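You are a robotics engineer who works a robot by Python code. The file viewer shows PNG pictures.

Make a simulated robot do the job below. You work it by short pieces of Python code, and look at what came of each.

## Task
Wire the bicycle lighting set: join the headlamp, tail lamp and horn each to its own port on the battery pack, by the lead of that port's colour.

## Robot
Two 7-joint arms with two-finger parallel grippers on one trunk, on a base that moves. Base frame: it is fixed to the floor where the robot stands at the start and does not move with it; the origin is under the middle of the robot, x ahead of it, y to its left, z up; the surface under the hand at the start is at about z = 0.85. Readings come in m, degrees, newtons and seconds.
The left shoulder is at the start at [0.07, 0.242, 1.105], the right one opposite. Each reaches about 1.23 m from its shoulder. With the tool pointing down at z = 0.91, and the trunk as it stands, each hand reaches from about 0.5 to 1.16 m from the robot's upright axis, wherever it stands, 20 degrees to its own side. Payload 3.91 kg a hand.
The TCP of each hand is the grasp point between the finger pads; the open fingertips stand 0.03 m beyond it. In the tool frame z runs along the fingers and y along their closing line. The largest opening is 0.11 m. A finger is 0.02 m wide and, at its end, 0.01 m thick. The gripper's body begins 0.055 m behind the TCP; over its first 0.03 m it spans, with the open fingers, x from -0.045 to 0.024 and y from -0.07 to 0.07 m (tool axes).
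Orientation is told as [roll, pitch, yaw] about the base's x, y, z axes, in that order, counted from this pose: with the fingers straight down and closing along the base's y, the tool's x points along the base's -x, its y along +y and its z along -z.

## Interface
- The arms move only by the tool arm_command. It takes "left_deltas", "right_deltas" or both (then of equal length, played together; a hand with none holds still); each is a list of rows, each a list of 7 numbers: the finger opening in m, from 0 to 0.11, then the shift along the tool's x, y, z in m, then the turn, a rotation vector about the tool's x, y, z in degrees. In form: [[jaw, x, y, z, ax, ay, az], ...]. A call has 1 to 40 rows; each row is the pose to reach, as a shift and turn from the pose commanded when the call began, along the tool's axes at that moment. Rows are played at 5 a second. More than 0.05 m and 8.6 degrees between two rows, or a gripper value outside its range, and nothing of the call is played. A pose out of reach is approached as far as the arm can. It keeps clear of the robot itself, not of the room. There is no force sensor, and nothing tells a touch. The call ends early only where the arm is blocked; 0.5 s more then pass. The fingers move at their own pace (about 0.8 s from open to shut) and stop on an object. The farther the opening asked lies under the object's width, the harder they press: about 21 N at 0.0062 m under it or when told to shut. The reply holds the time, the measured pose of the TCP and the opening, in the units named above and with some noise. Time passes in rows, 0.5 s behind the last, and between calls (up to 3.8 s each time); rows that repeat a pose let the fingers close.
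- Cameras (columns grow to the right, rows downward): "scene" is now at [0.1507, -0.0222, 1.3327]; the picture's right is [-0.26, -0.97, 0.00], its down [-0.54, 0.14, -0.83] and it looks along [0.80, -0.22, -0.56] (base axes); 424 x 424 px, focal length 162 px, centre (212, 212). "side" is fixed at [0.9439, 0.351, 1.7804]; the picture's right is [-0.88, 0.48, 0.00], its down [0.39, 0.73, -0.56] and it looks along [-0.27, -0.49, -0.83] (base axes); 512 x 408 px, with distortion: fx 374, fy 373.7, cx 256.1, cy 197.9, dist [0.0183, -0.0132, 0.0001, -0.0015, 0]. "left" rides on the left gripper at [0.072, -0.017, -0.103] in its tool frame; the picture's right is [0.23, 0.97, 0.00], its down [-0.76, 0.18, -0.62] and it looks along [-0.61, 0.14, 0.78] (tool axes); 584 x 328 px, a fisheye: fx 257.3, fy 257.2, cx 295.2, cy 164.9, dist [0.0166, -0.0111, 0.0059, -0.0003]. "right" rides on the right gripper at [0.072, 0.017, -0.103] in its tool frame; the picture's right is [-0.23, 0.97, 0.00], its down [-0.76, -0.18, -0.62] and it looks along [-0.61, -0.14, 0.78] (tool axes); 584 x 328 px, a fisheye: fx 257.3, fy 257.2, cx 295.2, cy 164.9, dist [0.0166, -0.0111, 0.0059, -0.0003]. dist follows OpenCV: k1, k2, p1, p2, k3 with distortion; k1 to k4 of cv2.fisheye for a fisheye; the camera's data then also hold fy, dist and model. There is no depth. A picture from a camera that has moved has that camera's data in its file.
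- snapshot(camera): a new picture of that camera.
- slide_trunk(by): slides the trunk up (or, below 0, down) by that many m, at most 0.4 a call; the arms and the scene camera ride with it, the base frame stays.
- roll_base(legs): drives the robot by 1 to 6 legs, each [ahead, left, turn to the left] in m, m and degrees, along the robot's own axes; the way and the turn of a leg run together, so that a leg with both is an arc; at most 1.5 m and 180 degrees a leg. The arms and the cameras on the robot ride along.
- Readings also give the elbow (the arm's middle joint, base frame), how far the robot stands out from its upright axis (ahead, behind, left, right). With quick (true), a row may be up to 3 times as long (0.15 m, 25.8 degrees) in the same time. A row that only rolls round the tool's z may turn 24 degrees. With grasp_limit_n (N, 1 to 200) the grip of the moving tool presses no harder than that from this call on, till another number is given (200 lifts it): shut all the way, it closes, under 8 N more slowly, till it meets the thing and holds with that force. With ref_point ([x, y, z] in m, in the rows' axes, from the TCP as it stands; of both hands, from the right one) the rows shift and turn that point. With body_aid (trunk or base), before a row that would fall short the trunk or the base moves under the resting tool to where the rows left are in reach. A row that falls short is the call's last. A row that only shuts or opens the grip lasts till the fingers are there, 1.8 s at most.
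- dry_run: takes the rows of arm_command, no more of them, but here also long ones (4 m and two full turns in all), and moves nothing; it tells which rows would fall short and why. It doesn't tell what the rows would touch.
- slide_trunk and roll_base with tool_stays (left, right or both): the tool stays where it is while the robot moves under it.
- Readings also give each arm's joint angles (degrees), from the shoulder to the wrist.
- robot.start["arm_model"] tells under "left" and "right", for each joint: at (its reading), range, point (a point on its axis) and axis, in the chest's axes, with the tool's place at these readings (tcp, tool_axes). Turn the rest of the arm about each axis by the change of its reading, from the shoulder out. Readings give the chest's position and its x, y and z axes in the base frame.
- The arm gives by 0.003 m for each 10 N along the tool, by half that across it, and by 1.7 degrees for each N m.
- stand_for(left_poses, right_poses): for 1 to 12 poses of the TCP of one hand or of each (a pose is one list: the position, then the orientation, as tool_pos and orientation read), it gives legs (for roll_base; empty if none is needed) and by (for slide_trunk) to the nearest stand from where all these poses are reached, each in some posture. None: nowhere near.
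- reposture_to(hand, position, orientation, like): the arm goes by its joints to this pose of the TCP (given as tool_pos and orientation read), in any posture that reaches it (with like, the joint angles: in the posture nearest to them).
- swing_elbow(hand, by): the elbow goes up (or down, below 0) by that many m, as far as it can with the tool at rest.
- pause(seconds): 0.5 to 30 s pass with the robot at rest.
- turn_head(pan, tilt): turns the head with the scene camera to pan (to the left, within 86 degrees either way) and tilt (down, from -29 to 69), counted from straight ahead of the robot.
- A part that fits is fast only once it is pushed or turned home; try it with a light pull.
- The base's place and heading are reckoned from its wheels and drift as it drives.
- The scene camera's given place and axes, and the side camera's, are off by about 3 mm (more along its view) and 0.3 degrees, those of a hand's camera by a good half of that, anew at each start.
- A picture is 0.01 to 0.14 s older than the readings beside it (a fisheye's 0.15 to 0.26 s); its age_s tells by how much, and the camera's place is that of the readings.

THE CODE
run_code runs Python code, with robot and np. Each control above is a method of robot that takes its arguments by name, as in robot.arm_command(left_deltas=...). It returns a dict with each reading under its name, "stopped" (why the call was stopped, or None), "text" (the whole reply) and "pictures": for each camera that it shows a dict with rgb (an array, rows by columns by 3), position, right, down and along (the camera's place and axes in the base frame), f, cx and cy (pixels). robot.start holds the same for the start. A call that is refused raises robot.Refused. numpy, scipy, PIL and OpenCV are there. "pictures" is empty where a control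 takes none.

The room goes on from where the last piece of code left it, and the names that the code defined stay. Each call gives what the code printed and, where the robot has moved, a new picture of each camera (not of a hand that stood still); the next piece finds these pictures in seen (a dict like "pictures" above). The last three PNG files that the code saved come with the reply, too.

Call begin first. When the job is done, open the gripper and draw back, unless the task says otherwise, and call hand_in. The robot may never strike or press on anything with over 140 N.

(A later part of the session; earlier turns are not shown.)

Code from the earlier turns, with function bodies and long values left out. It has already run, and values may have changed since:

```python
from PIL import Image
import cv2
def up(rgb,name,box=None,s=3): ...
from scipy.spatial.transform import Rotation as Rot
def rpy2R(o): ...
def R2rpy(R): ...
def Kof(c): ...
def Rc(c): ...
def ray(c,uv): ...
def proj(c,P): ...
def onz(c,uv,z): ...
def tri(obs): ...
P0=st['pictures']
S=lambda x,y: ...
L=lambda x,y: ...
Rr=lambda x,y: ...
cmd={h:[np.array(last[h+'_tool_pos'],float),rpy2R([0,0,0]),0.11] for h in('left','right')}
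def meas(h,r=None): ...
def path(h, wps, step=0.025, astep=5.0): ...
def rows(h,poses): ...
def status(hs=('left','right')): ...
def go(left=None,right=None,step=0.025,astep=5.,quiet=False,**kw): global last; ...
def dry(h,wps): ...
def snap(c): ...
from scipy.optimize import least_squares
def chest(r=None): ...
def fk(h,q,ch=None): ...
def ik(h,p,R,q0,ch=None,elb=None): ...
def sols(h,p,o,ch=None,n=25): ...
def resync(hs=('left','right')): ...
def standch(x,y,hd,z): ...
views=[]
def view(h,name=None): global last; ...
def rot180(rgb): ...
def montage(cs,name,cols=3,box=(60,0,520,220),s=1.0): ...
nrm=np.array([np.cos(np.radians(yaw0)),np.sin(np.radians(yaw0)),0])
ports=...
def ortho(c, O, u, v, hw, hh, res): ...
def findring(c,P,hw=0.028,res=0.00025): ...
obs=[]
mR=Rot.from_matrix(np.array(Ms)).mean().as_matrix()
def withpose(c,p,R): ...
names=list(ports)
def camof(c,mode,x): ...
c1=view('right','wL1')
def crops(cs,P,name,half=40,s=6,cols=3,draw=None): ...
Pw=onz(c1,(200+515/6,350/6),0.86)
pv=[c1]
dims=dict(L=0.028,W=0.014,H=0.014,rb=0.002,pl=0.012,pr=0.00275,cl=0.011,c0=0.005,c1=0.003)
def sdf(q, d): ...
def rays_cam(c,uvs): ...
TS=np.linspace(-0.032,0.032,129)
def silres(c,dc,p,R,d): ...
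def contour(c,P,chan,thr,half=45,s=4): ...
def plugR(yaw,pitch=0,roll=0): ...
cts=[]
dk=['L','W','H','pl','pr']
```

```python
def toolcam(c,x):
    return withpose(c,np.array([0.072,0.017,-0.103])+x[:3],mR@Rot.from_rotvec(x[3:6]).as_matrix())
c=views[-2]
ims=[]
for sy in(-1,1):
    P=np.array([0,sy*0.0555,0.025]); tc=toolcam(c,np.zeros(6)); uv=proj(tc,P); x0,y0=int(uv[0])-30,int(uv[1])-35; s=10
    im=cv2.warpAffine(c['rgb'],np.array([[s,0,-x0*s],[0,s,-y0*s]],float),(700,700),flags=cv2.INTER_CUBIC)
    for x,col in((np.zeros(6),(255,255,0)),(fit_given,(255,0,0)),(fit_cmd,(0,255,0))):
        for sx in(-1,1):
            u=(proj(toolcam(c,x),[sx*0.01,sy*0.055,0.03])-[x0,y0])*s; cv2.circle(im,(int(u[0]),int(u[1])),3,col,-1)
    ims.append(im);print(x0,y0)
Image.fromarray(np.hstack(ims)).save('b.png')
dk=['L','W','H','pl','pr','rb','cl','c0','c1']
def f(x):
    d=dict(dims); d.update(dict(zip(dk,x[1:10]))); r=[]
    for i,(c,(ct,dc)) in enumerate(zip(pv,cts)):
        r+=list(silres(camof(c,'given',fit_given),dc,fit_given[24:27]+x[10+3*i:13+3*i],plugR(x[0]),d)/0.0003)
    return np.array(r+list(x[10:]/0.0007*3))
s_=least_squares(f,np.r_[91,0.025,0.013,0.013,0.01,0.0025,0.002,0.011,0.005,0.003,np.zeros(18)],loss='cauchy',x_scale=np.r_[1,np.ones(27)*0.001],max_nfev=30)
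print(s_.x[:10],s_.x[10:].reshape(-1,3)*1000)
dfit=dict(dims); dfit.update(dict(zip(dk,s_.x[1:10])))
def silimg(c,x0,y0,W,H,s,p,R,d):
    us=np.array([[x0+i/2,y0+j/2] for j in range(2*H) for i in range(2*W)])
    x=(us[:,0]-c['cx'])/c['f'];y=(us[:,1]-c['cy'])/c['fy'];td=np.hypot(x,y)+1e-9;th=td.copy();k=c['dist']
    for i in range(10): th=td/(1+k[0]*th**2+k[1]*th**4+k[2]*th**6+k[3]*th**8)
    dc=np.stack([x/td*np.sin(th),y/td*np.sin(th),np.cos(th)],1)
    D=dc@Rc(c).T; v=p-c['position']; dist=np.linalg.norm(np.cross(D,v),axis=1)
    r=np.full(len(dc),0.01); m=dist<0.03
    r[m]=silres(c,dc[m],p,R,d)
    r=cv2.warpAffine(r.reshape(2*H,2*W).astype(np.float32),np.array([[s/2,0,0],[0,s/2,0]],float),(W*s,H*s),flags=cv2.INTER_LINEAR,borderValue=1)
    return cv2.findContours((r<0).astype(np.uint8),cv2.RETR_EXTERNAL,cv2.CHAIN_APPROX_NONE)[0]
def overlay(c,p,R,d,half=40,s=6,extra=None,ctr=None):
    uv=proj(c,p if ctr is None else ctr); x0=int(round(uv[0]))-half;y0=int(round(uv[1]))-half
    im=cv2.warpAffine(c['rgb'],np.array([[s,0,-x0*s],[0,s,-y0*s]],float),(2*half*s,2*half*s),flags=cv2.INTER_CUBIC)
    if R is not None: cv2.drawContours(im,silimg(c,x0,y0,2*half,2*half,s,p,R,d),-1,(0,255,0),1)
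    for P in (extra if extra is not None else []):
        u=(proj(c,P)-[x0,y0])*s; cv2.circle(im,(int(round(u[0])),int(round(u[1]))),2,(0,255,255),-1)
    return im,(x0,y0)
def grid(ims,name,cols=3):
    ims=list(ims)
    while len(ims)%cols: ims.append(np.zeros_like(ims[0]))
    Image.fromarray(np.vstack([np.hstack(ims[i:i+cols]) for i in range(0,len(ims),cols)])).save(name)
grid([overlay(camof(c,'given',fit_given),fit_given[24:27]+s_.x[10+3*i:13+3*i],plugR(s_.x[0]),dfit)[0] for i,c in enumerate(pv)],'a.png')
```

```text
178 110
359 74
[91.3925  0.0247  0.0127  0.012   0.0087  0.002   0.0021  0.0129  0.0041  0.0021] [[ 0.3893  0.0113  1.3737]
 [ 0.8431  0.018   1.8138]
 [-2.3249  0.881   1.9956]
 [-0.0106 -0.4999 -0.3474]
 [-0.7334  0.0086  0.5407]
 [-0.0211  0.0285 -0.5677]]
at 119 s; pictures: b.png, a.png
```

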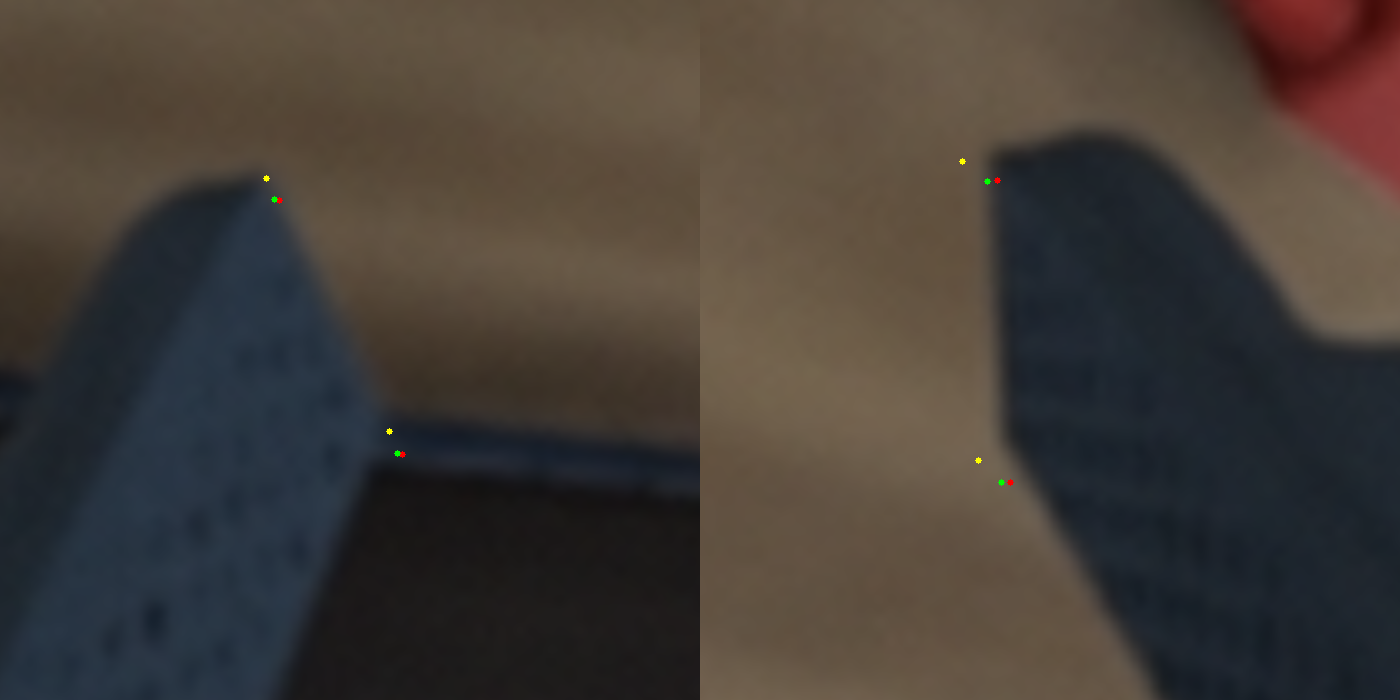

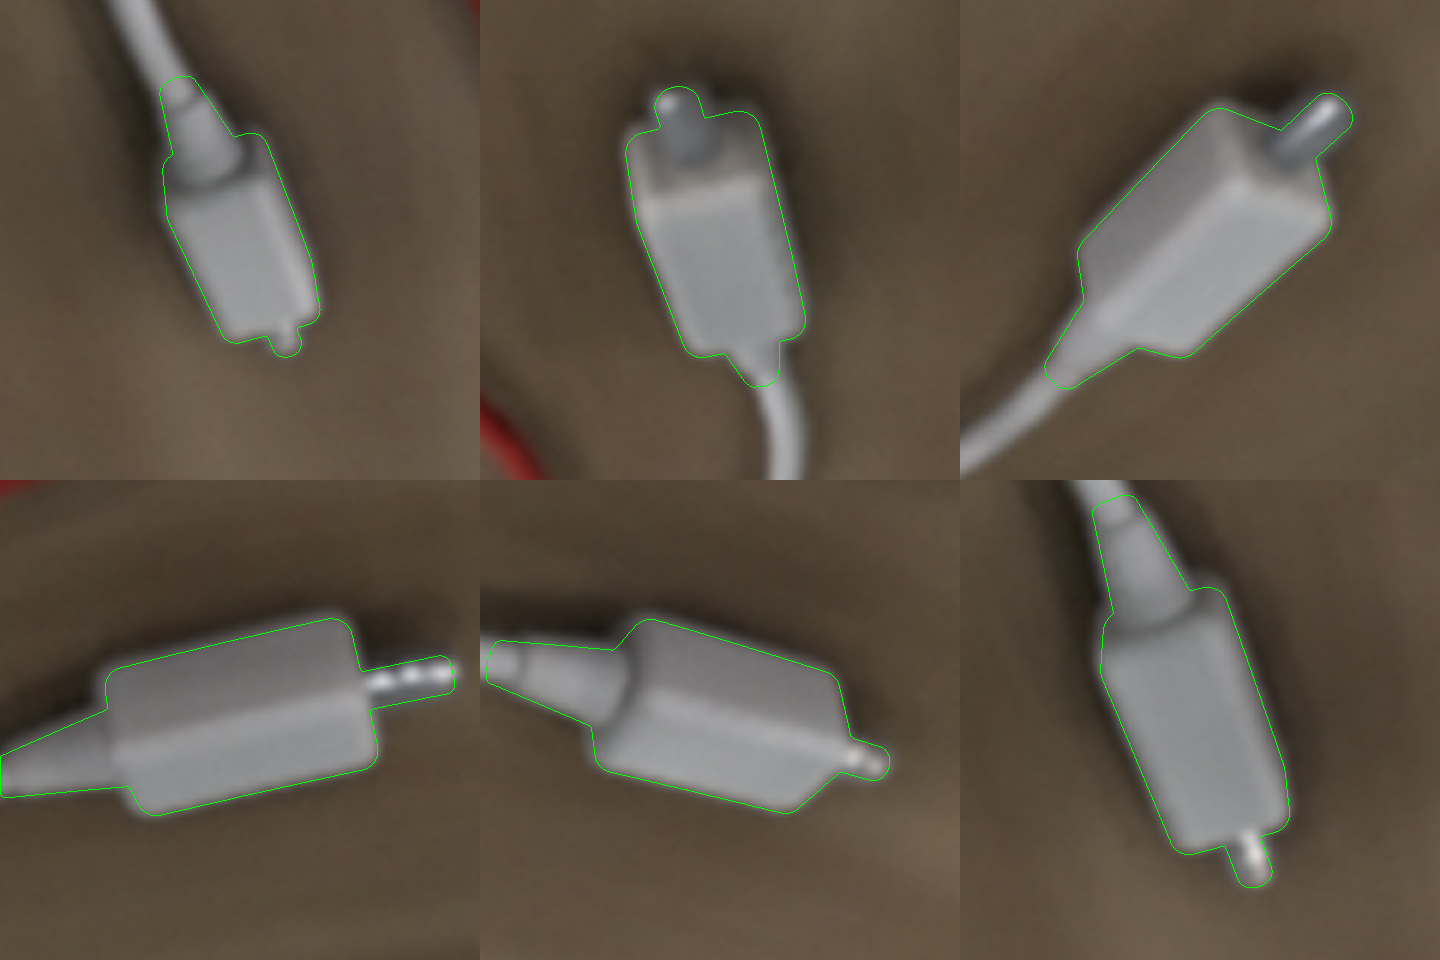

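```python
dims=dict(L=0.025,W=0.013,H=0.0127,rb=0.002,pl=0.0095,pr=0.0026,cl=0.0105,c0=0.0044,c1=0.0026)
go(right=[((0.77,-0.09,0.93),[0,-5,91.3])])
fv=[]
for w in(0.10,0.06,0.03):
    go(right=[(None,None,w),(None,None,w),(None,None,w)],quiet=True); last=robot.pause(seconds=0.5)
    fv.append((view('right','f'),last['right_gripper_width']))
ims=[];foff=[]
for c,w in fv:
  for sy in(-1,1):
    tc=toolcam(c,np.zeros(6)); uv=proj(tc,[0,sy*w/2,0.03]); x0,y0=int(uv[0])-20,int(uv[1])-25; s=10
    im=cv2.warpAffine(c['rgb'],np.array([[s,0,-x0*s],[0,s,-y0*s]],float),(400,500),flags=cv2.INTER_CUBIC)
    im=np.clip(im*1.7,0,255).astype(np.uint8)
    for sx in(-1,1):
        u=(proj(tc,[sx*0.01,sy*w/2,0.03])-[x0,y0])*s; cv2.circle(im,(int(u[0]),int(u[1])),2,(255,255,0),-1); print(w,sy,sx,u.round(0))
    ims.append(im);foff.append((x0,y0))
grid([ims[i] for i in (0,2,4,1,3,5)],'a.png')
```

```text
right [0.7675, -0.0912, 0.9299] [0.0, -4.9, 91.3] w 0.1098 | cmd [ 0.77 -0.09  0.93] [ 0.  -5.  91.3] | elb [0.3625, -0.3403, 1.3309] q [101.9, 36.7, -120.9, 96.0, 102.0, -62.7, -57.9]
0.1 -1 -1 [267. 377.]
0.1 -1 1 [147. 120.]
0.1 1 -1 [211. 404.]
0.1 1 1 [190. 104.]
0.0599 -1 -1 [253. 386.]
0.0599 -1 1 [147. 116.]
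0.0599 1 -1 [221. 401.]
0.0599 1 1 [178. 103.]
0.0301 -1 -1 [249. 390.]
0.0301 -1 1 [156. 110.]
0.0301 1 -1 [229. 396.]
0.0301 1 1 [169. 102.]
at 125 s; pictures: scene, right, side, a.png
```

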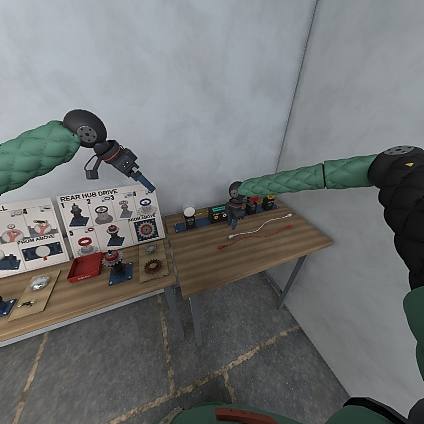

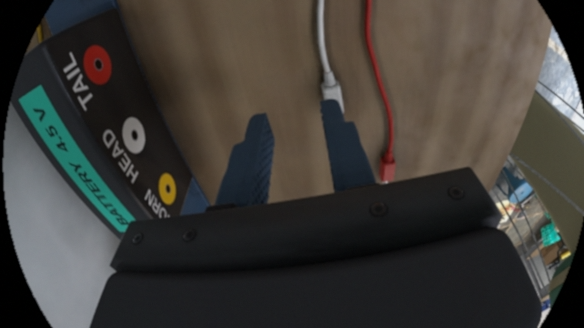

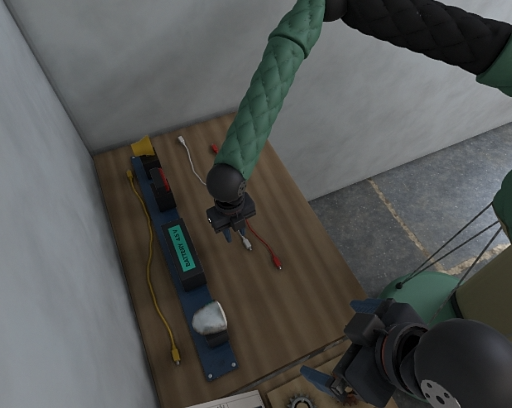

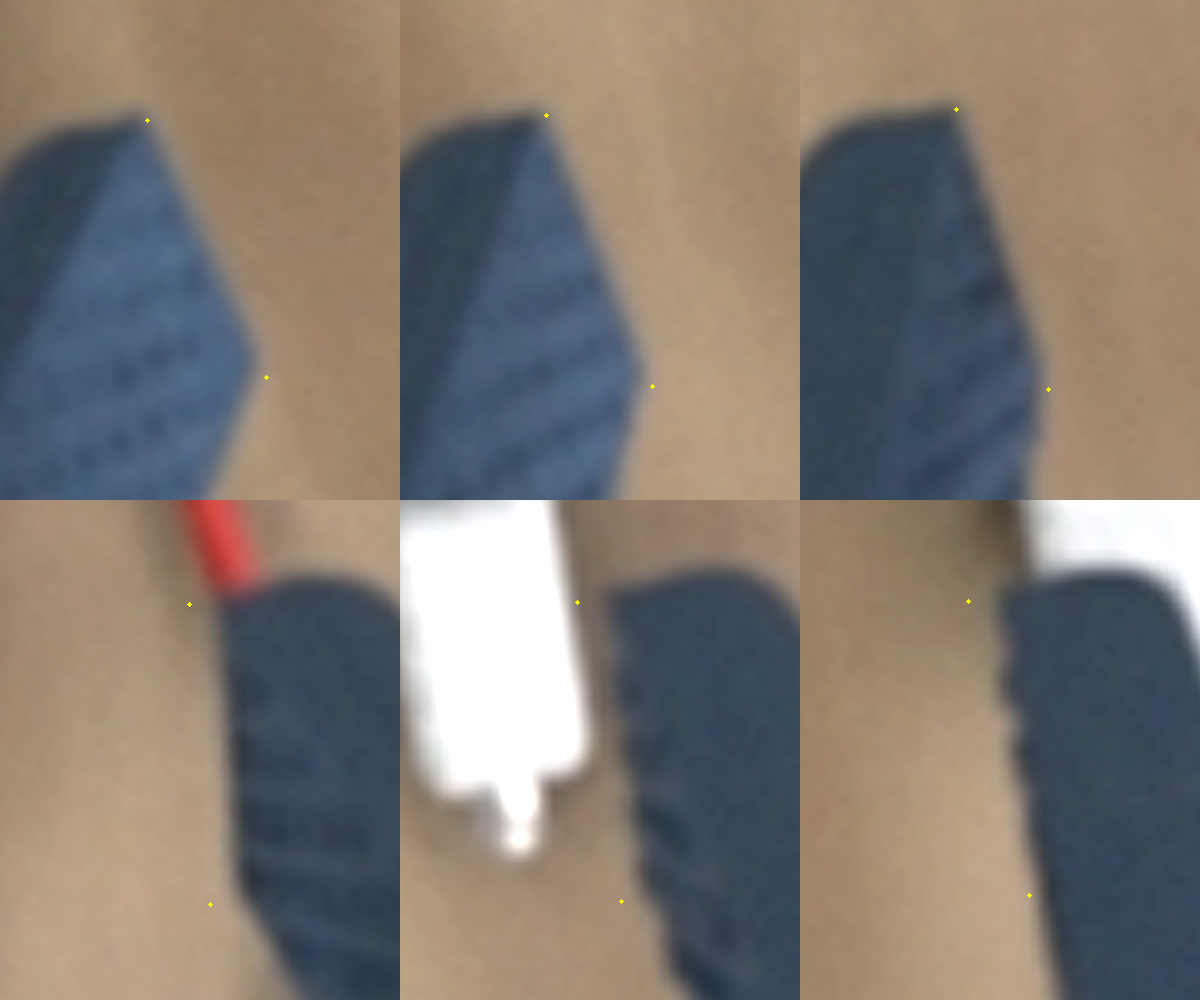

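```python
MNT={'right':(np.array([0.0715,0.0162,-0.1034]),mR)}
def cc(c):
    p,R=c['cmd']; m=MNT[c['hand']]; return withpose(c,p+R@m[0],R@m[1])
ZT=0.8497; ZP=ZT+0.0064
chan={'white':(lambda im:im[...,2],None),'red':(lambda im:im[...,0]-im[...,1]*1.2,None),'yellow':(lambda im:(im[...,0]+im[...,1])/2-im[...,2],None)}
def autocontour(c,P,col,half=45):
    fch=chan[col][0]; uv=proj(c,P).round().astype(int)
    g=fch(c['rgb'].astype(float)); fg=np.median(g[max(uv[1]-4,0):uv[1]+5,uv[0]-4:uv[0]+5]); bg=np.median(g[max(uv[1]-35,0):uv[1]+36,uv[0]-35:uv[0]+36])
    return contour(c,P,fch,bg+0.4*(fg-bg),half)
def fitflat(c,P,yaw,col,z=None,show='a.png'):
    z=z or ZP; P=np.array([P[0],P[1],z]); ct=autocontour(c,P,col); dc=rays_cam(c,ct)
    x=np.array([P[0],P[1],yaw])
    for thr in(0.006,0.002,0.0012):
        r=silres(c,dc,np.array([x[0],x[1],z]),plugR(x[2]),dims); k=np.abs(r)<thr
        s_=least_squares(lambda x:silres(c,dc[k],np.array([x[0],x[1],z]),plugR(x[2]),dims)/0.0004,x,loss='cauchy',x_scale=[.001,.001,1]); x=s_.x
    P=np.array([x[0],x[1],z]); print('fit',P,x[2].round(1),'n',k.sum(),'rms mm',(np.sqrt(np.mean(s_.fun**2))*0.4).round(2))
    if show: Image.fromarray(overlay(c,P,plugR(x[2]),dims,half=55,s=7)[0]).save(show)
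    return P,x[2]
def gpose(P,yaw,dz=0,back=0.014,tilt=30):
    a=plugR(yaw)[:,0]; t=np.radians(tilt)
    return np.array([P[0],P[1],ZT+0.001+0.03*np.cos(t)+0.01*np.sin(t)+dz])-a*back,[0,-tilt,yaw]
p,o=gpose(fit_cmd[24:27],91.3,0.018)
go(right=[(p+[0,0,0.01],o,0.045),(p,o)]); last=robot.pause(seconds=0.5)
c=view('right','pre'); Pp,yw=fitflat(cc(c),fit_cmd[24:27],91.3,'white')
```

```text
right [0.7416, -0.0875, 0.8997] [0.2, -29.8, 91.4] w 0.0451 | cmd [ 0.7442 -0.0862  0.8997] [  0.  -30.   91.3] | elb [0.3104, -0.3796, 1.2467] q [90.0, 44.4, -110.3, 93.8, 119.1, -58.3, -75.4]
fit [ 0.744  -0.0718  0.8561] 90.7 n 54 rms mm 0.35
at 127 s; pictures: scene, right, side, a.png
```

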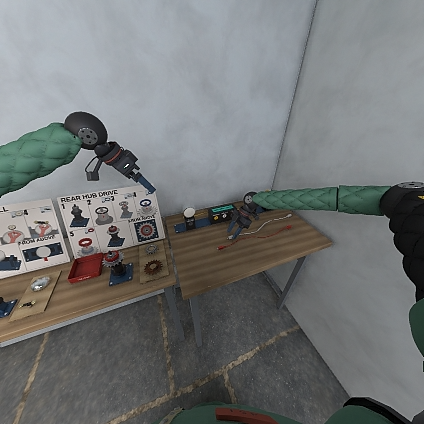

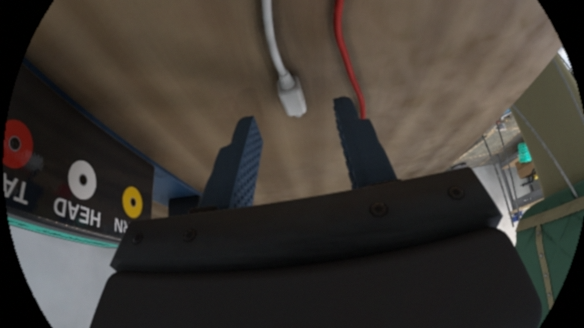

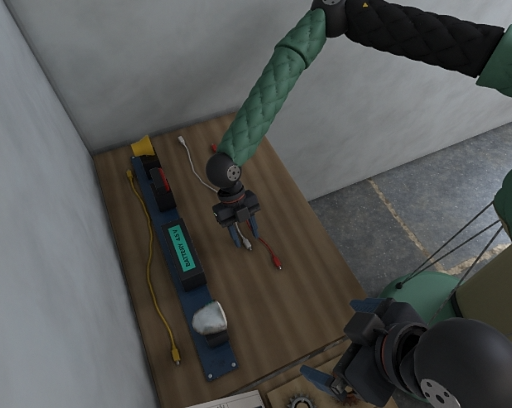

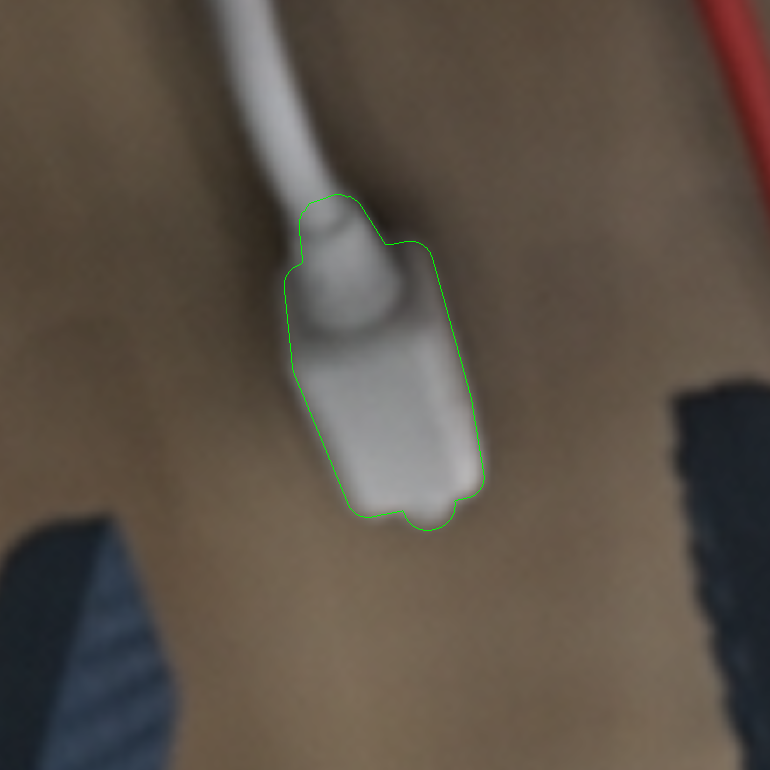

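```python
wl=[((0.74,0.14,1.08),[0,-45,-75]),((0.72,0.04,0.92),[0,-50,-70])]
dry('left',wl)
go(left=wl)
p,o=gpose(Pp,91.0,0.0)
go(right=[(p,o,0.03)],step=0.006); last=robot.pause(seconds=0.5)
c=view('right','at'); cl=view('left','at')
ML=Rot.from_matrix(cl['tool'][1].T@Rc(cl)).as_matrix(); print(ML.T, cl['tool'][1].T@(cl['position']-cl['tool'][0]))
mL=np.diag([1,-1,1])@mR@np.diag([-1,1,1]); print(mL.T)
MNT['left']=(np.array([0.072,-0.017,-0.103]),mL)
grid([overlay(cc(c),Pp,plugR(91),dims,half=50,s=7)[0],overlay(cc(cl),Pp,plugR(91),dims,half=50,s=7)[0]],'a.png',2)
```

```text
every row is in reach
left [0.7174, 0.0402, 0.9224] [0.4, -50.4, -70.5] w 0.1103 | cmd [0.72 0.04 0.92] [ -0. -50. -70.] | elb [0.6715, 0.6765, 1.0024] q [56.0, 34.7, -74.4, 114.9, 38.5, -51.4, 31.4]
right [0.7432, -0.0875, 0.8824] [0.3, -30.2, 90.9] w 0.03 | cmd [ 0.7442 -0.0858  0.8817] [  0. -30.  91.] | elb [0.3204, -0.3724, 1.2368] q [88.7, 43.3, -110.6, 92.0, 119.6, -57.6, -76.2]
[[ 0.2287  0.9735  0.0014]
 [-0.7614  0.1798 -0.6229]
 [-0.6066  0.1414  0.7823]] [ 0.0732 -0.0162 -0.1014]
[[ 0.2272  0.9739 -0.0002]
 [-0.7615  0.1775 -0.6234]
 [-0.6071  0.1418  0.7819]]
at 134 s; pictures: scene, right, left, side, a.png
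```

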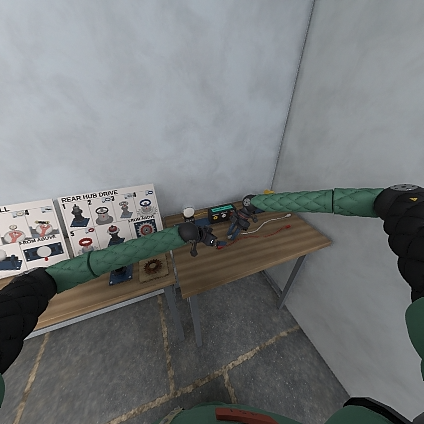

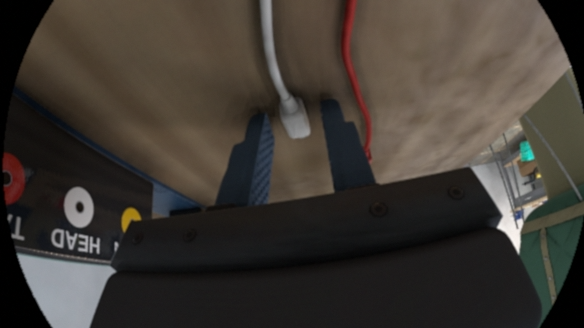

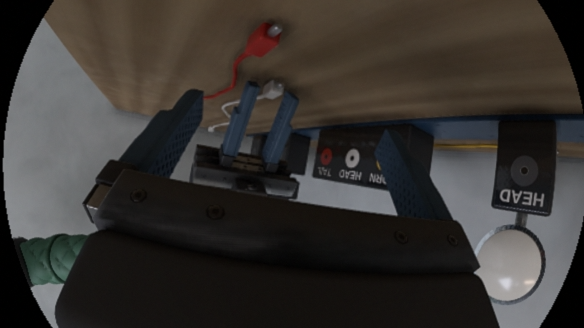

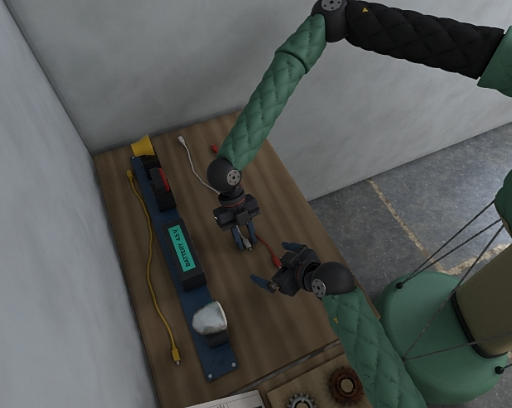

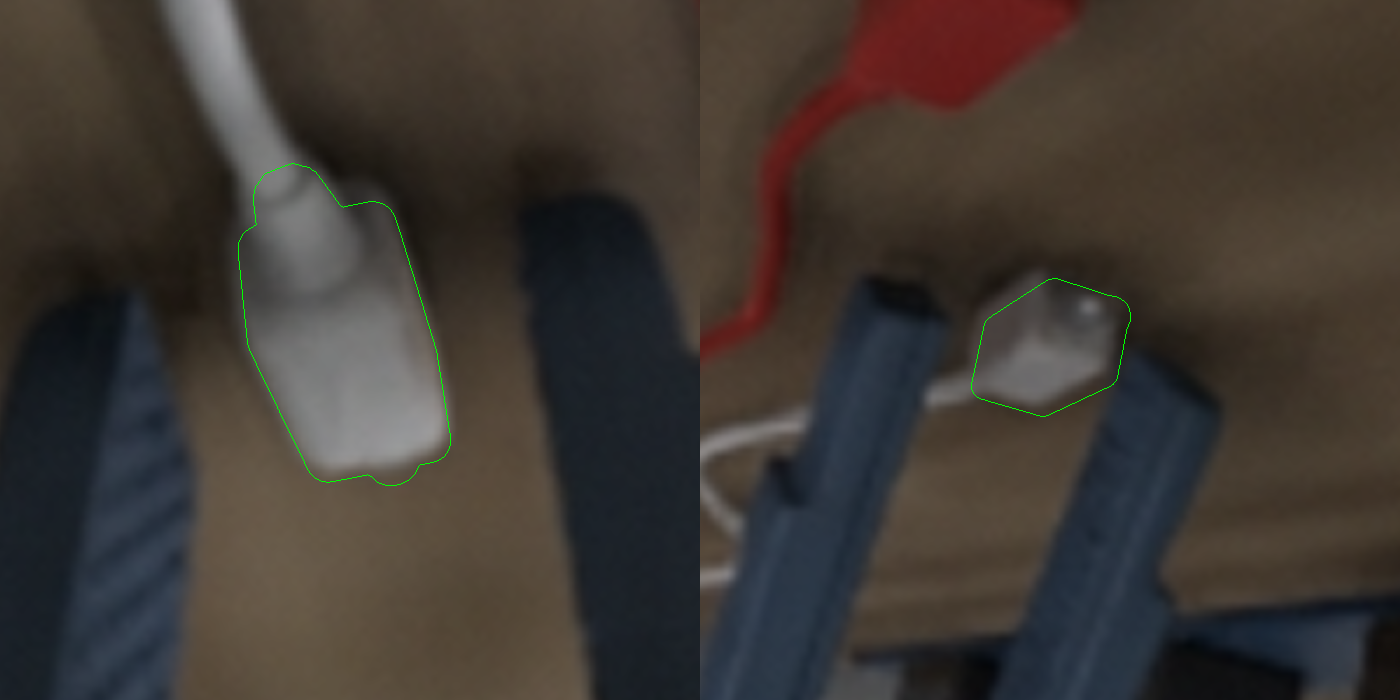

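```python
last=robot.swing_elbow(hand='left',by=0.3); status(['left'])
def fingerpts(h,w=None):
    p,R,j=cmd[h]; w=w or j
    return [p+R@np.array([sx*0.01,sy*(w/2+0.001),0.03]) for sx in(-1,1) for sy in(-1,1)]
for i in range(3):
    c=view('right','at'); print(cmd['right'][0],last['right_tool_pos'],c['position'])
    P_,y_=fitflat(cc(c),Pp,91,'white',show=None)
    if i<2:
        go(right=[(cmd['right'][0]-[0,0,0.001],None)],quiet=True); last=robot.pause(seconds=0.5)
cl=view('left','at')
grid([overlay(cc(c),P_,plugR(91),dims,half=50,s=7,extra=fingerpts('right'))[0],overlay(cc(cl),P_,plugR(91),dims,half=50,s=7,extra=fingerpts('right'))[0]],'a.png',2)
```

```text
left [0.7188, 0.0373, 0.9185] [0.3, -50.1, -70.4] w 0.1103 | cmd [0.72 0.04 0.92] [ -0. -50. -70.] | elb [0.6866, 0.6778, 1.0275] q [59.6, 35.4, -78.7, 115.4, 37.9, -50.0, 35.2]
[ 0.7442 -0.0858  0.8817] [0.744, -0.0878, 0.8814] [ 0.7281 -0.2032  0.935 ]
fit [ 0.7427 -0.0708  0.8561] 91.3 n 67 rms mm 0.39
[ 0.7442 -0.0858  0.8807] [0.7441, -0.0875, 0.8813] [ 0.7282 -0.2028  0.935 ]
fit [ 0.7428 -0.0758  0.8561] 90.9 n 65 rms mm 0.48
[ 0.7442 -0.0858  0.8797] [0.7441, -0.0877, 0.8809] [ 0.7295 -0.2026  0.9346]
fit [ 0.7427 -0.075   0.8561] 91.1 n 65 rms mm 0.45
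at 137 s; pictures: scene, side, a.png
```

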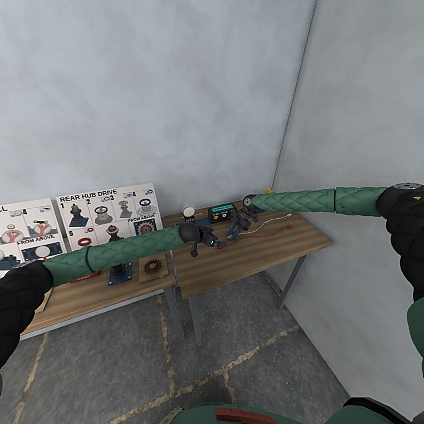

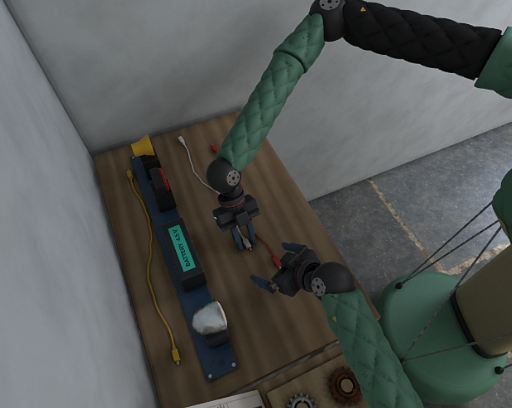

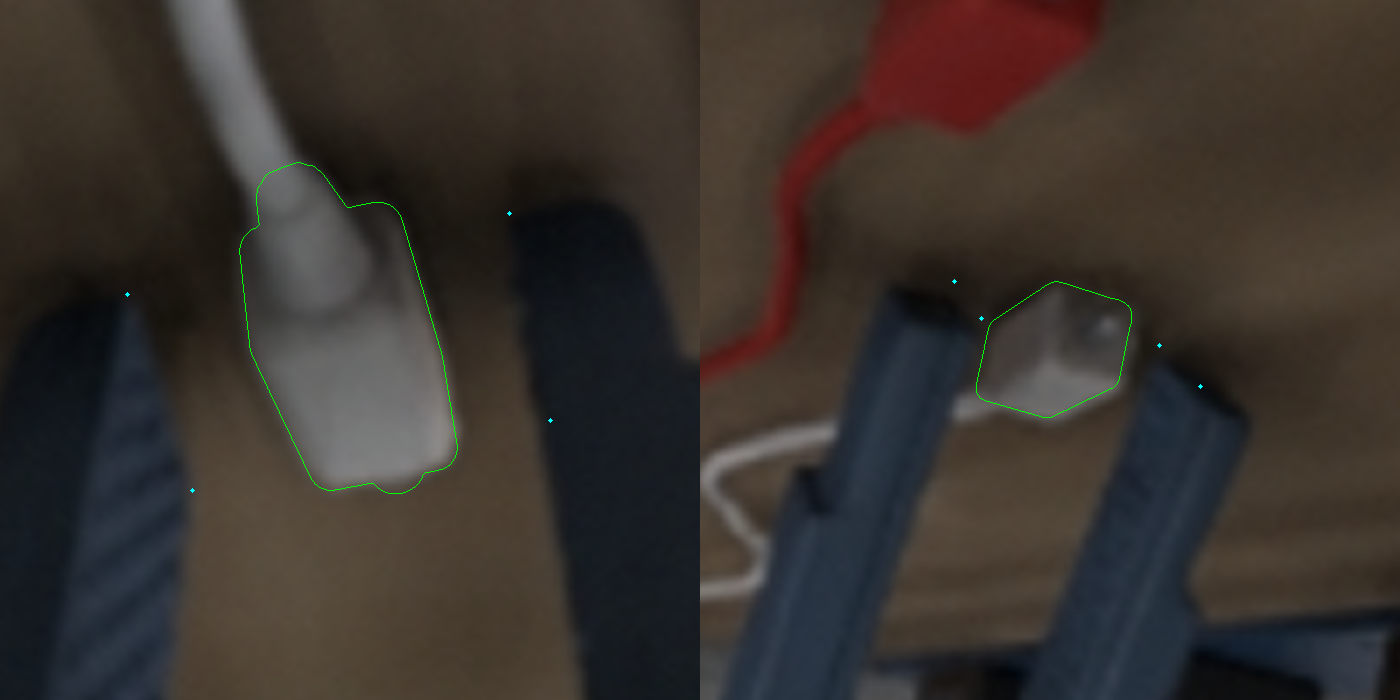

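```python
sc=seen['scene']; up(sc['rgb'],'a.png',(0,150,280,370),5)
print(onz(P0['scene'],(152/3,750/3),0.85))
for z in(0.98,1.0,1.02): print(onz(P0['scene'],(96/3,660/3),z))
print(tri([(P0['scene'],(96/3,660/3)),(P0['left'],(532,133))]))
print(fk('left',last['left_joint angles'])[2], last['left_joint angles'], last['left_elbow'])
```

```text
[0.7433 0.4724 0.85  ]
[0.7689 0.4797 0.98  ]
[0.7339 0.4513 1.    ]
[0.6988 0.4228 1.02  ]
(array([0.7464, 0.4589, 0.9884]), array([0.0051, 0.0051]))
[[0.1786 0.4642 1.2572]
 [0.2079 0.5457 1.2574]
 [0.3472 0.5956 1.1908]
 [0.6826 0.6768 1.031 ]
 [0.6978 0.5136 1.0264]
 [0.6594 0.1771 1.0498]
 [0.6743 0.1373 1.0147]] [59.6, 35.4, -78.7, 115.5, 37.9, -50.1, 35.3] [0.6833, 0.6797, 1.0274]
at 137 s; pictures: a.png
```

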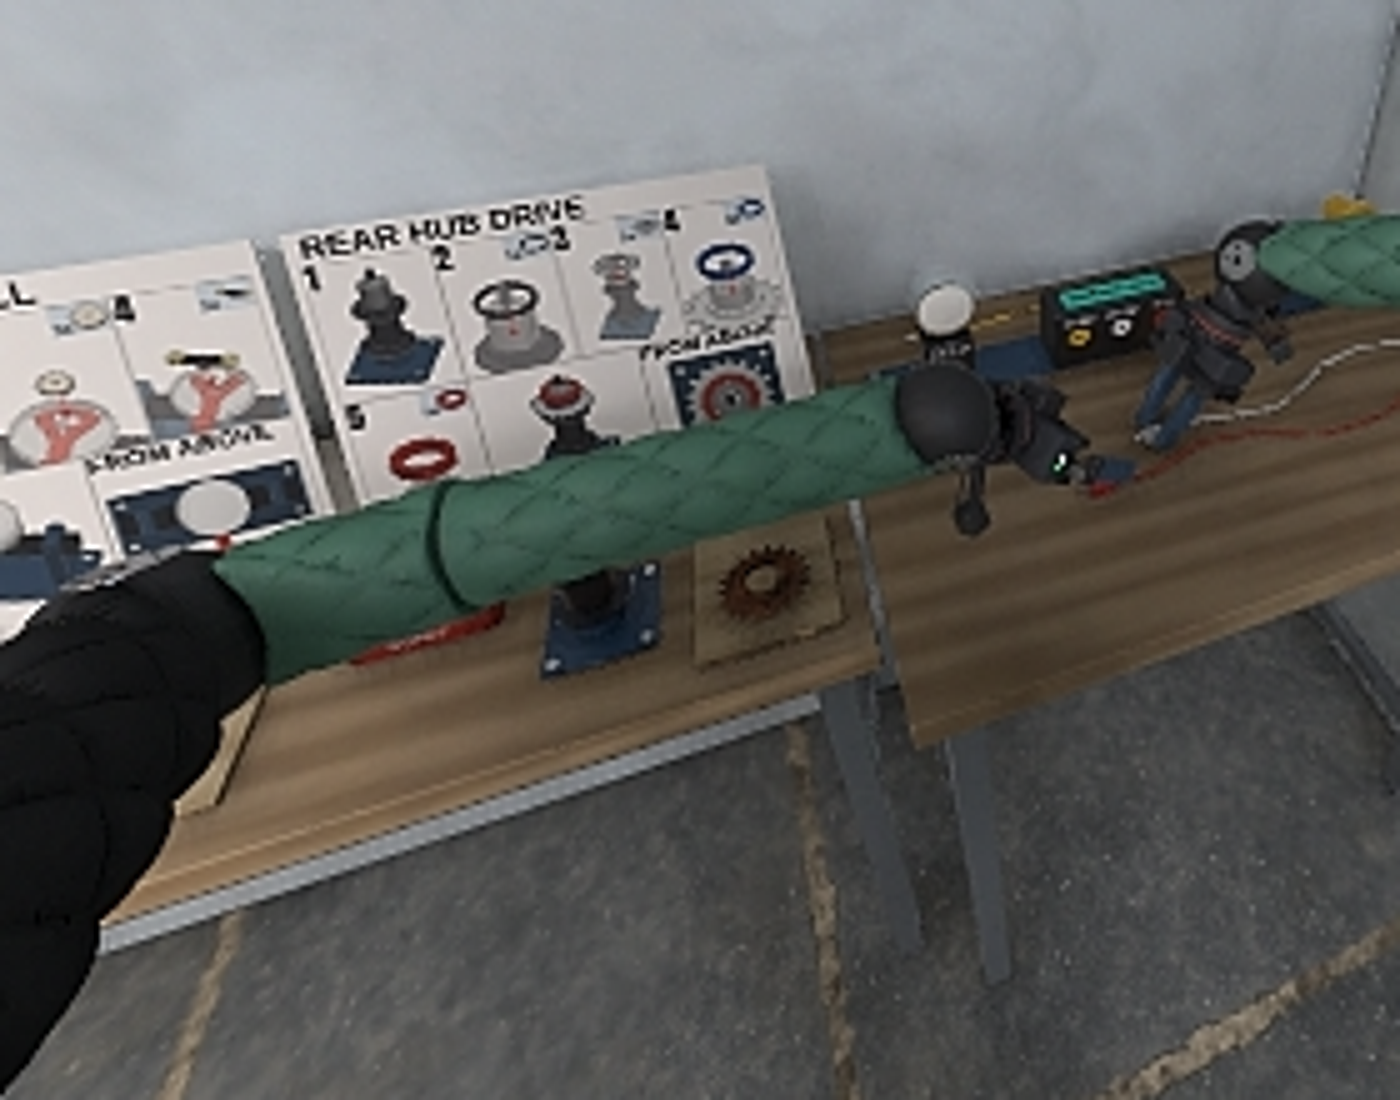

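```python
go(left=[((0.70,0.05,0.97),None)],step=0.012)
go(left=[((0.69,0.10,1.10),[0,-45,-75])])
last=robot.swing_elbow(hand='left',by=0.25); print(last['text'])
```

```text
left [0.6982, 0.0498, 0.9687] [0.3, -50.1, -70.4] w 0.1103 | cmd [0.7  0.05 0.97] [ -0. -50. -70.] | elb [0.6963, 0.6879, 1.0499] q [62.3, 36.5, -77.5, 120.5, 40.0, -54.3, 37.3]
left [0.6879, 0.1004, 1.098] [0.1, -45.3, -75.0] w 0.1103 | cmd [0.69 0.1  1.1 ] [ -0. -45. -75.] | elb [0.7101, 0.7263, 1.1414] q [73.4, 41.8, -73.5, 126.6, 60.9, -61.0, 30.5]
t: 142.9
left_tool_pos: [0.6895, 0.0995, 1.0988]
left_orientation: [0.0, -45.6, -75.2]
left_gripper_width: 0.1103
left_joint angles: [108.8, 40.0, -113.6, 126.5, 59.9, -35.6, 49.5]
left_elbow: [0.7123, 0.7098, 1.3853]
right_tool_pos: [0.7444, -0.0875, 0.8809]
right_orientation: [0.3, -30.2, 91.0]
right_gripper_width: 0.0302
right_joint angles: [88.6, 43.9, -110.2, 92.9, 119.0, -57.4, -75.7]
right_elbow: [0.3147, -0.3776, 1.2326]
trunk travel left (down, up): [-0.701, 0.239]
robot x, y, heading: [0.0617, 0.3444, -19.9]
stands out: [0.895, 0.27, 0.655, 0.689]
chest position: [0.0716, 0.3392, 1.2567]
chest axes: [[0.9409, -0.3385, -0.01], [0.3385, 0.941, 0.0007], [0.0091, -0.004, 1.0]]
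head pan, tilt: [-4.9, 35.1]
at 143 s; pictures: scene, left, side
```

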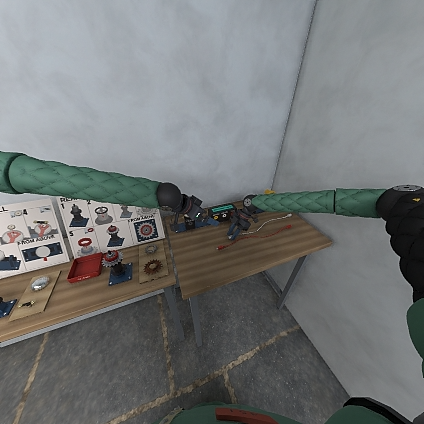

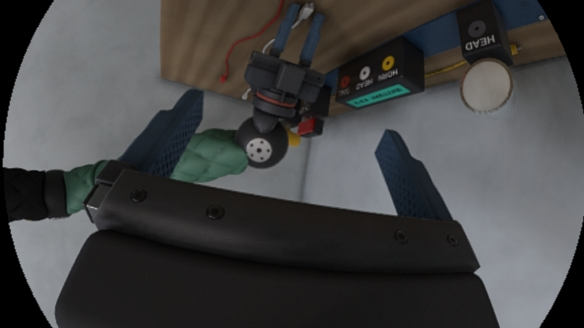

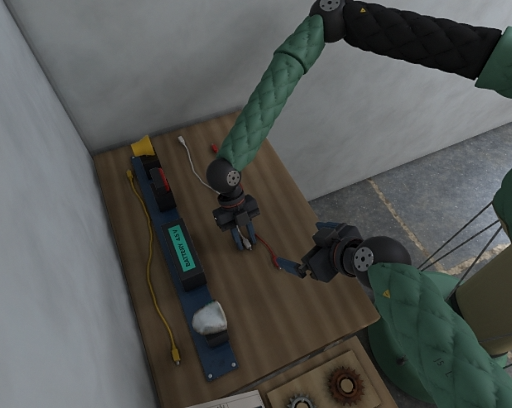

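```python
from scipy.ndimage import map_coordinates, gaussian_filter
def clear():
    pts=fk('left',last['left_joint angles'])[2]; ss=np.linspace(0,1,30)[:,None]
    seg=np.vstack([pts[3]+(pts[4]-pts[3])*ss,pts[4]+(pts[5]-pts[4])*ss])
    d=np.linalg.norm(seg-[0.745,0.465,0.97],axis=1).min()-0.05-0.045
    e=np.array(last['right_elbow']); print('left forearm to stand %.3f; right elbow to wall %.3f'%(d,e[1]-(-0.535-0.076*e[0])-0.065))
clear()
def edgepts(c,p,R,d,rad=2.0,keep=None):
    uv=proj(c,p); half=50; x0=int(uv[0])-half;y0=int(uv[1])-half; s=4
    ct=max(silimg(c,x0,y0,2*half,2*half,s,p,R,d),key=len)[:,0].astype(float)/s+[x0,y0]
    from scipy.ndimage import gaussian_filter1d
    sm=gaussian_filter1d(ct,3,axis=0,mode='wrap'); tg=np.roll(sm,-2,0)-np.roll(sm,2,0); tg/=np.linalg.norm(tg,axis=1)[:,None]+1e-9
    nn=np.stack([tg[:,1],-tg[:,0]],1); sm=sm[::4];nn=nn[::4];tg=tg[::4]
    im=c['rgb'].astype(float); t=np.arange(-rad-0.75,rad+0.751,0.25)
    prof=0
    for o in(-1,0,1):
        Q=sm[:,None,:]+nn[:,None,:]*t[None,:,None]+tg[:,None,:]*o*0.7
        prof=prof+np.stack([map_coordinates(im[...,k],[Q[...,1],Q[...,0]],order=3,mode='nearest') for k in range(3)],-1)/3
    g=np.linalg.norm(prof[:,6:]-prof[:,:-6],axis=-1); tt=t[3:-3]
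    i=g.argmax(1); ok=(i>0)&(i<len(tt)-1)&(g.max(1)>7)
    pts=(sm+nn*tt[i][:,None])[ok]; w=np.clip(g.max(1)[ok]/30,0.2,1)
    # drop the cable end
    dc=rays_cam(c,pts); D=dc@Rc(c).T@R; o=R.T@(c['position']-p); t0=-(D@o)
    Q=o+D[:,None,:]*(t0[:,None]+TS[None])[...,None]; sd=sdf(Q,d); loc=Q[np.arange(len(Q)),sd.argmin(1)]
    k=loc[:,0]>-d['L']/2-d['cl']+0.002
    if keep is not None: k&=keep(loc)
    return pts[k],dc[k],w[k],loc[k]
def fitflat2(c,P,yaw,z=None,show='a.png',free_z=False,rads=(3,2,1.5)):
    z=z or ZP; x=np.array([P[0],P[1],yaw,z])
    for rad in rads:
        pts,dc,w,loc=edgepts(c,np.array([x[0],x[1],x[3]]),plugR(x[2]),dims,rad)
        s_=least_squares(lambda x:np.r_[w*silres(c,dc,np.array([x[0],x[1],x[3]]),plugR(x[2]),dims)/0.0003,(x[3]-z)/(0.01 if free_z else 1e-5)],x,loss='cauchy',x_scale=[.001,.001,1,.001]); x=s_.x
    P=np.array([x[0],x[1],x[3]]); print('fit',P,x[2].round(1),'n',len(w),'rms mm',(np.sqrt(np.mean(s_.fun**2))*0.3).round(2))
    if show: Image.fromarray(overlay(c,P,plugR(x[2]),dims,half=55,s=7,extra=fingerpts(c['hand']))[0]).save(show)
    return P,x[2]
# refit the size with edges
E=[]
for c in pv:
    c_=cc(c); P_,y_=fitflat2(c_,Pp,91.3,show=None,rads=(4,3,2)); E.append((c_,P_,edgepts(c_,P_,plugR(y_),dims,1.5)))
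dk=['L','W','H','pl','pr','rb','c0','c1']
def f(x):
    d=dict(dims); d.update(dict(zip(dk,x[1:9]))); r=[]
    for i,(c_,P_,(pts,dc,w,loc)) in enumerate(E): r+=list(w*silres(c_,dc,P_+np.r_[x[9+2*i:11+2*i],0],plugR(x[0]),d)/0.0003)
    return np.array(r)
s_=least_squares(f,np.r_[91,[dims[k] for k in dk],np.zeros(12)],loss='cauchy',x_scale=np.r_[1,np.ones(20)*0.001],max_nfev=20); print(s_.x[0],dict(zip(dk,(s_.x[1:9]*1000).round(2))))
dims.update(dict(zip(dk,s_.x[1:9])))
c=view('right','at'); P_,y_=fitflat2(cc(c),P_*0+[0.7427,-0.075,0],91); fitflat2(cc(c),P_,y_,free_z=True,show=None)
print(cmd['right'][0],gpose(P_,y_))
a=Image.fromarray(P0['scene']['rgb']).crop((10,200,120,275)).resize((770,525),Image.BICUBIC); b=Image.fromarray(seen['scene']['rgb']).crop((80,225,190,300)).resize((770,525),Image.BICUBIC)
grid([np.array(a),np.array(b)],'b.png',2)
```

```text
left forearm to stand 0.239; right elbow to wall 0.116
fit [ 0.7434 -0.0738  0.8561] 91.4 n 96 rms mm 0.34
fit [ 0.7445 -0.0715  0.8561] 91.5 n 106 rms mm 0.17
fit [ 0.7429 -0.0722  0.8561] 91.4 n 107 rms mm 0.18
fit [ 0.7426 -0.0722  0.8561] 91.2 n 144 rms mm 0.24
fit [ 0.7423 -0.074   0.8561] 91.3 n 129 rms mm 0.39
fit [ 0.7442 -0.0731  0.8561] 91.5 n 135 rms mm 0.28
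91.39576427328552 {'L': np.float64(26.08), 'W': np.float64(13.03), 'H': np.float64(12.92), 'pl': np.float64(8.15), 'pr': np.float64(2.38), 'rb': np.float64(2.81), 'c0': np.float64(4.18), 'c1': np.float64(2.63)}
fit [ 0.7425 -0.076   0.8561] 91.8 n 104 rms mm 0.12
fit [ 0.7426 -0.0758  0.856 ] 91.8 n 104 rms mm 0.11
[ 0.7442 -0.0858  0.8797] (array([ 0.743 , -0.09  ,  0.8817]), [0, -30, np.float64(91.76061232665344)])
at 143 s; pictures: a.png, b.png
```

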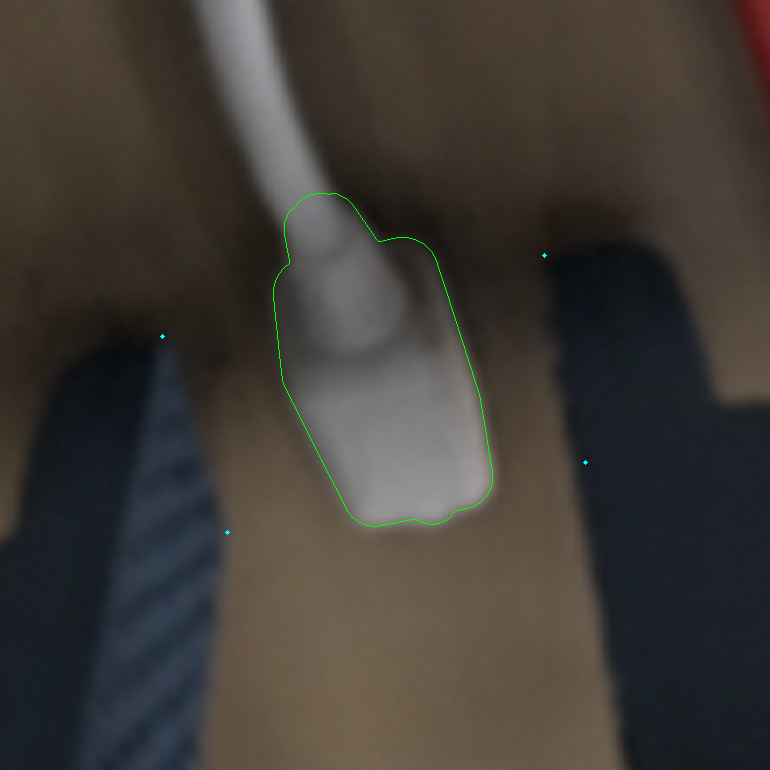

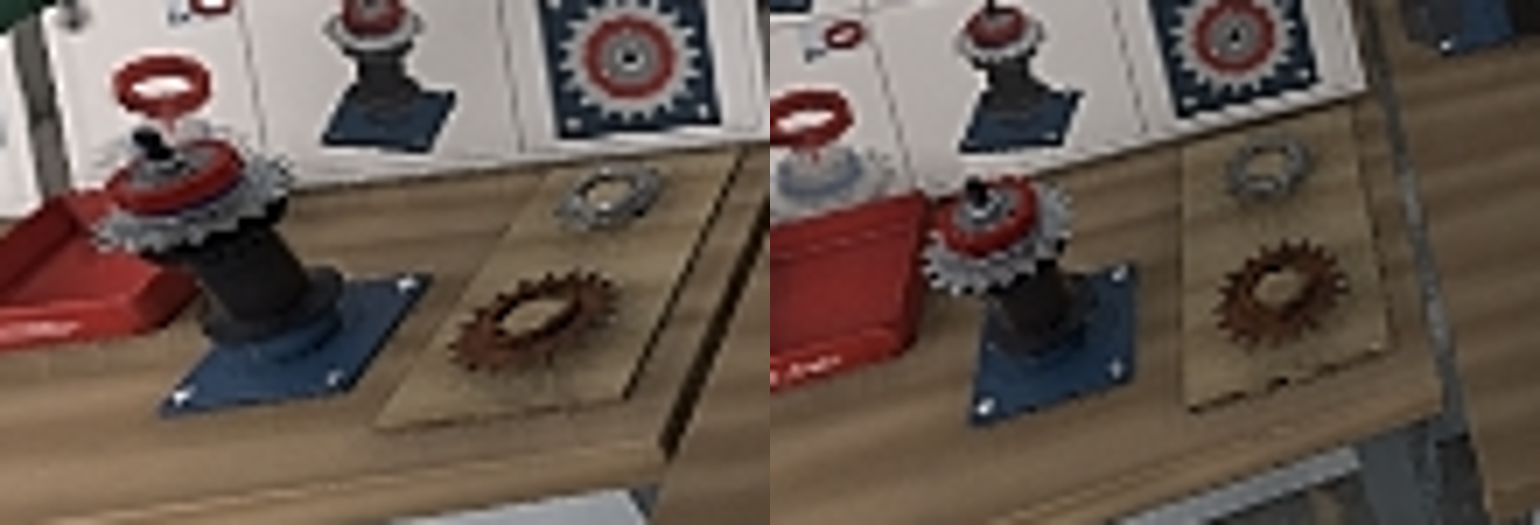

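```python
dims['pl']=0.009; dims['pr']=0.0026
for z in(0.8857,0.8837,0.8827):
    go(right=[((0.7435,-0.087,z),[0,-30,91.5])],quiet=True); last=robot.pause(seconds=0.5)
    c=view('right','at'); print(z,last['right_tool_pos']); P_,y_=fitflat2(cc(c),[0.7427,-0.074,0],91.5,free_z=False); fitflat2(cc(c),P_,y_,free_z=True,show=None,rads=(1.5,1.5))
```

```text
0.8857 [0.7421, -0.088, 0.8864]
fit [ 0.7431 -0.0746  0.8561] 91.7 n 102 rms mm 0.21
fit [ 0.7432 -0.0744  0.856 ] 91.7 n 102 rms mm 0.21
0.8837 [0.7414, -0.0885, 0.8854]
fit [ 0.7432 -0.0757  0.8561] 91.7 n 103 rms mm 0.21
fit [ 0.7433 -0.075   0.8556] 91.7 n 102 rms mm 0.18
0.8827 [0.7427, -0.0885, 0.8841]
fit [ 0.7435 -0.0754  0.8561] 91.7 n 101 rms mm 0.19
fit [ 0.7436 -0.0745  0.8556] 91.6 n 99 rms mm 0.18
at 147 s; pictures: scene, right, side, a.png
```

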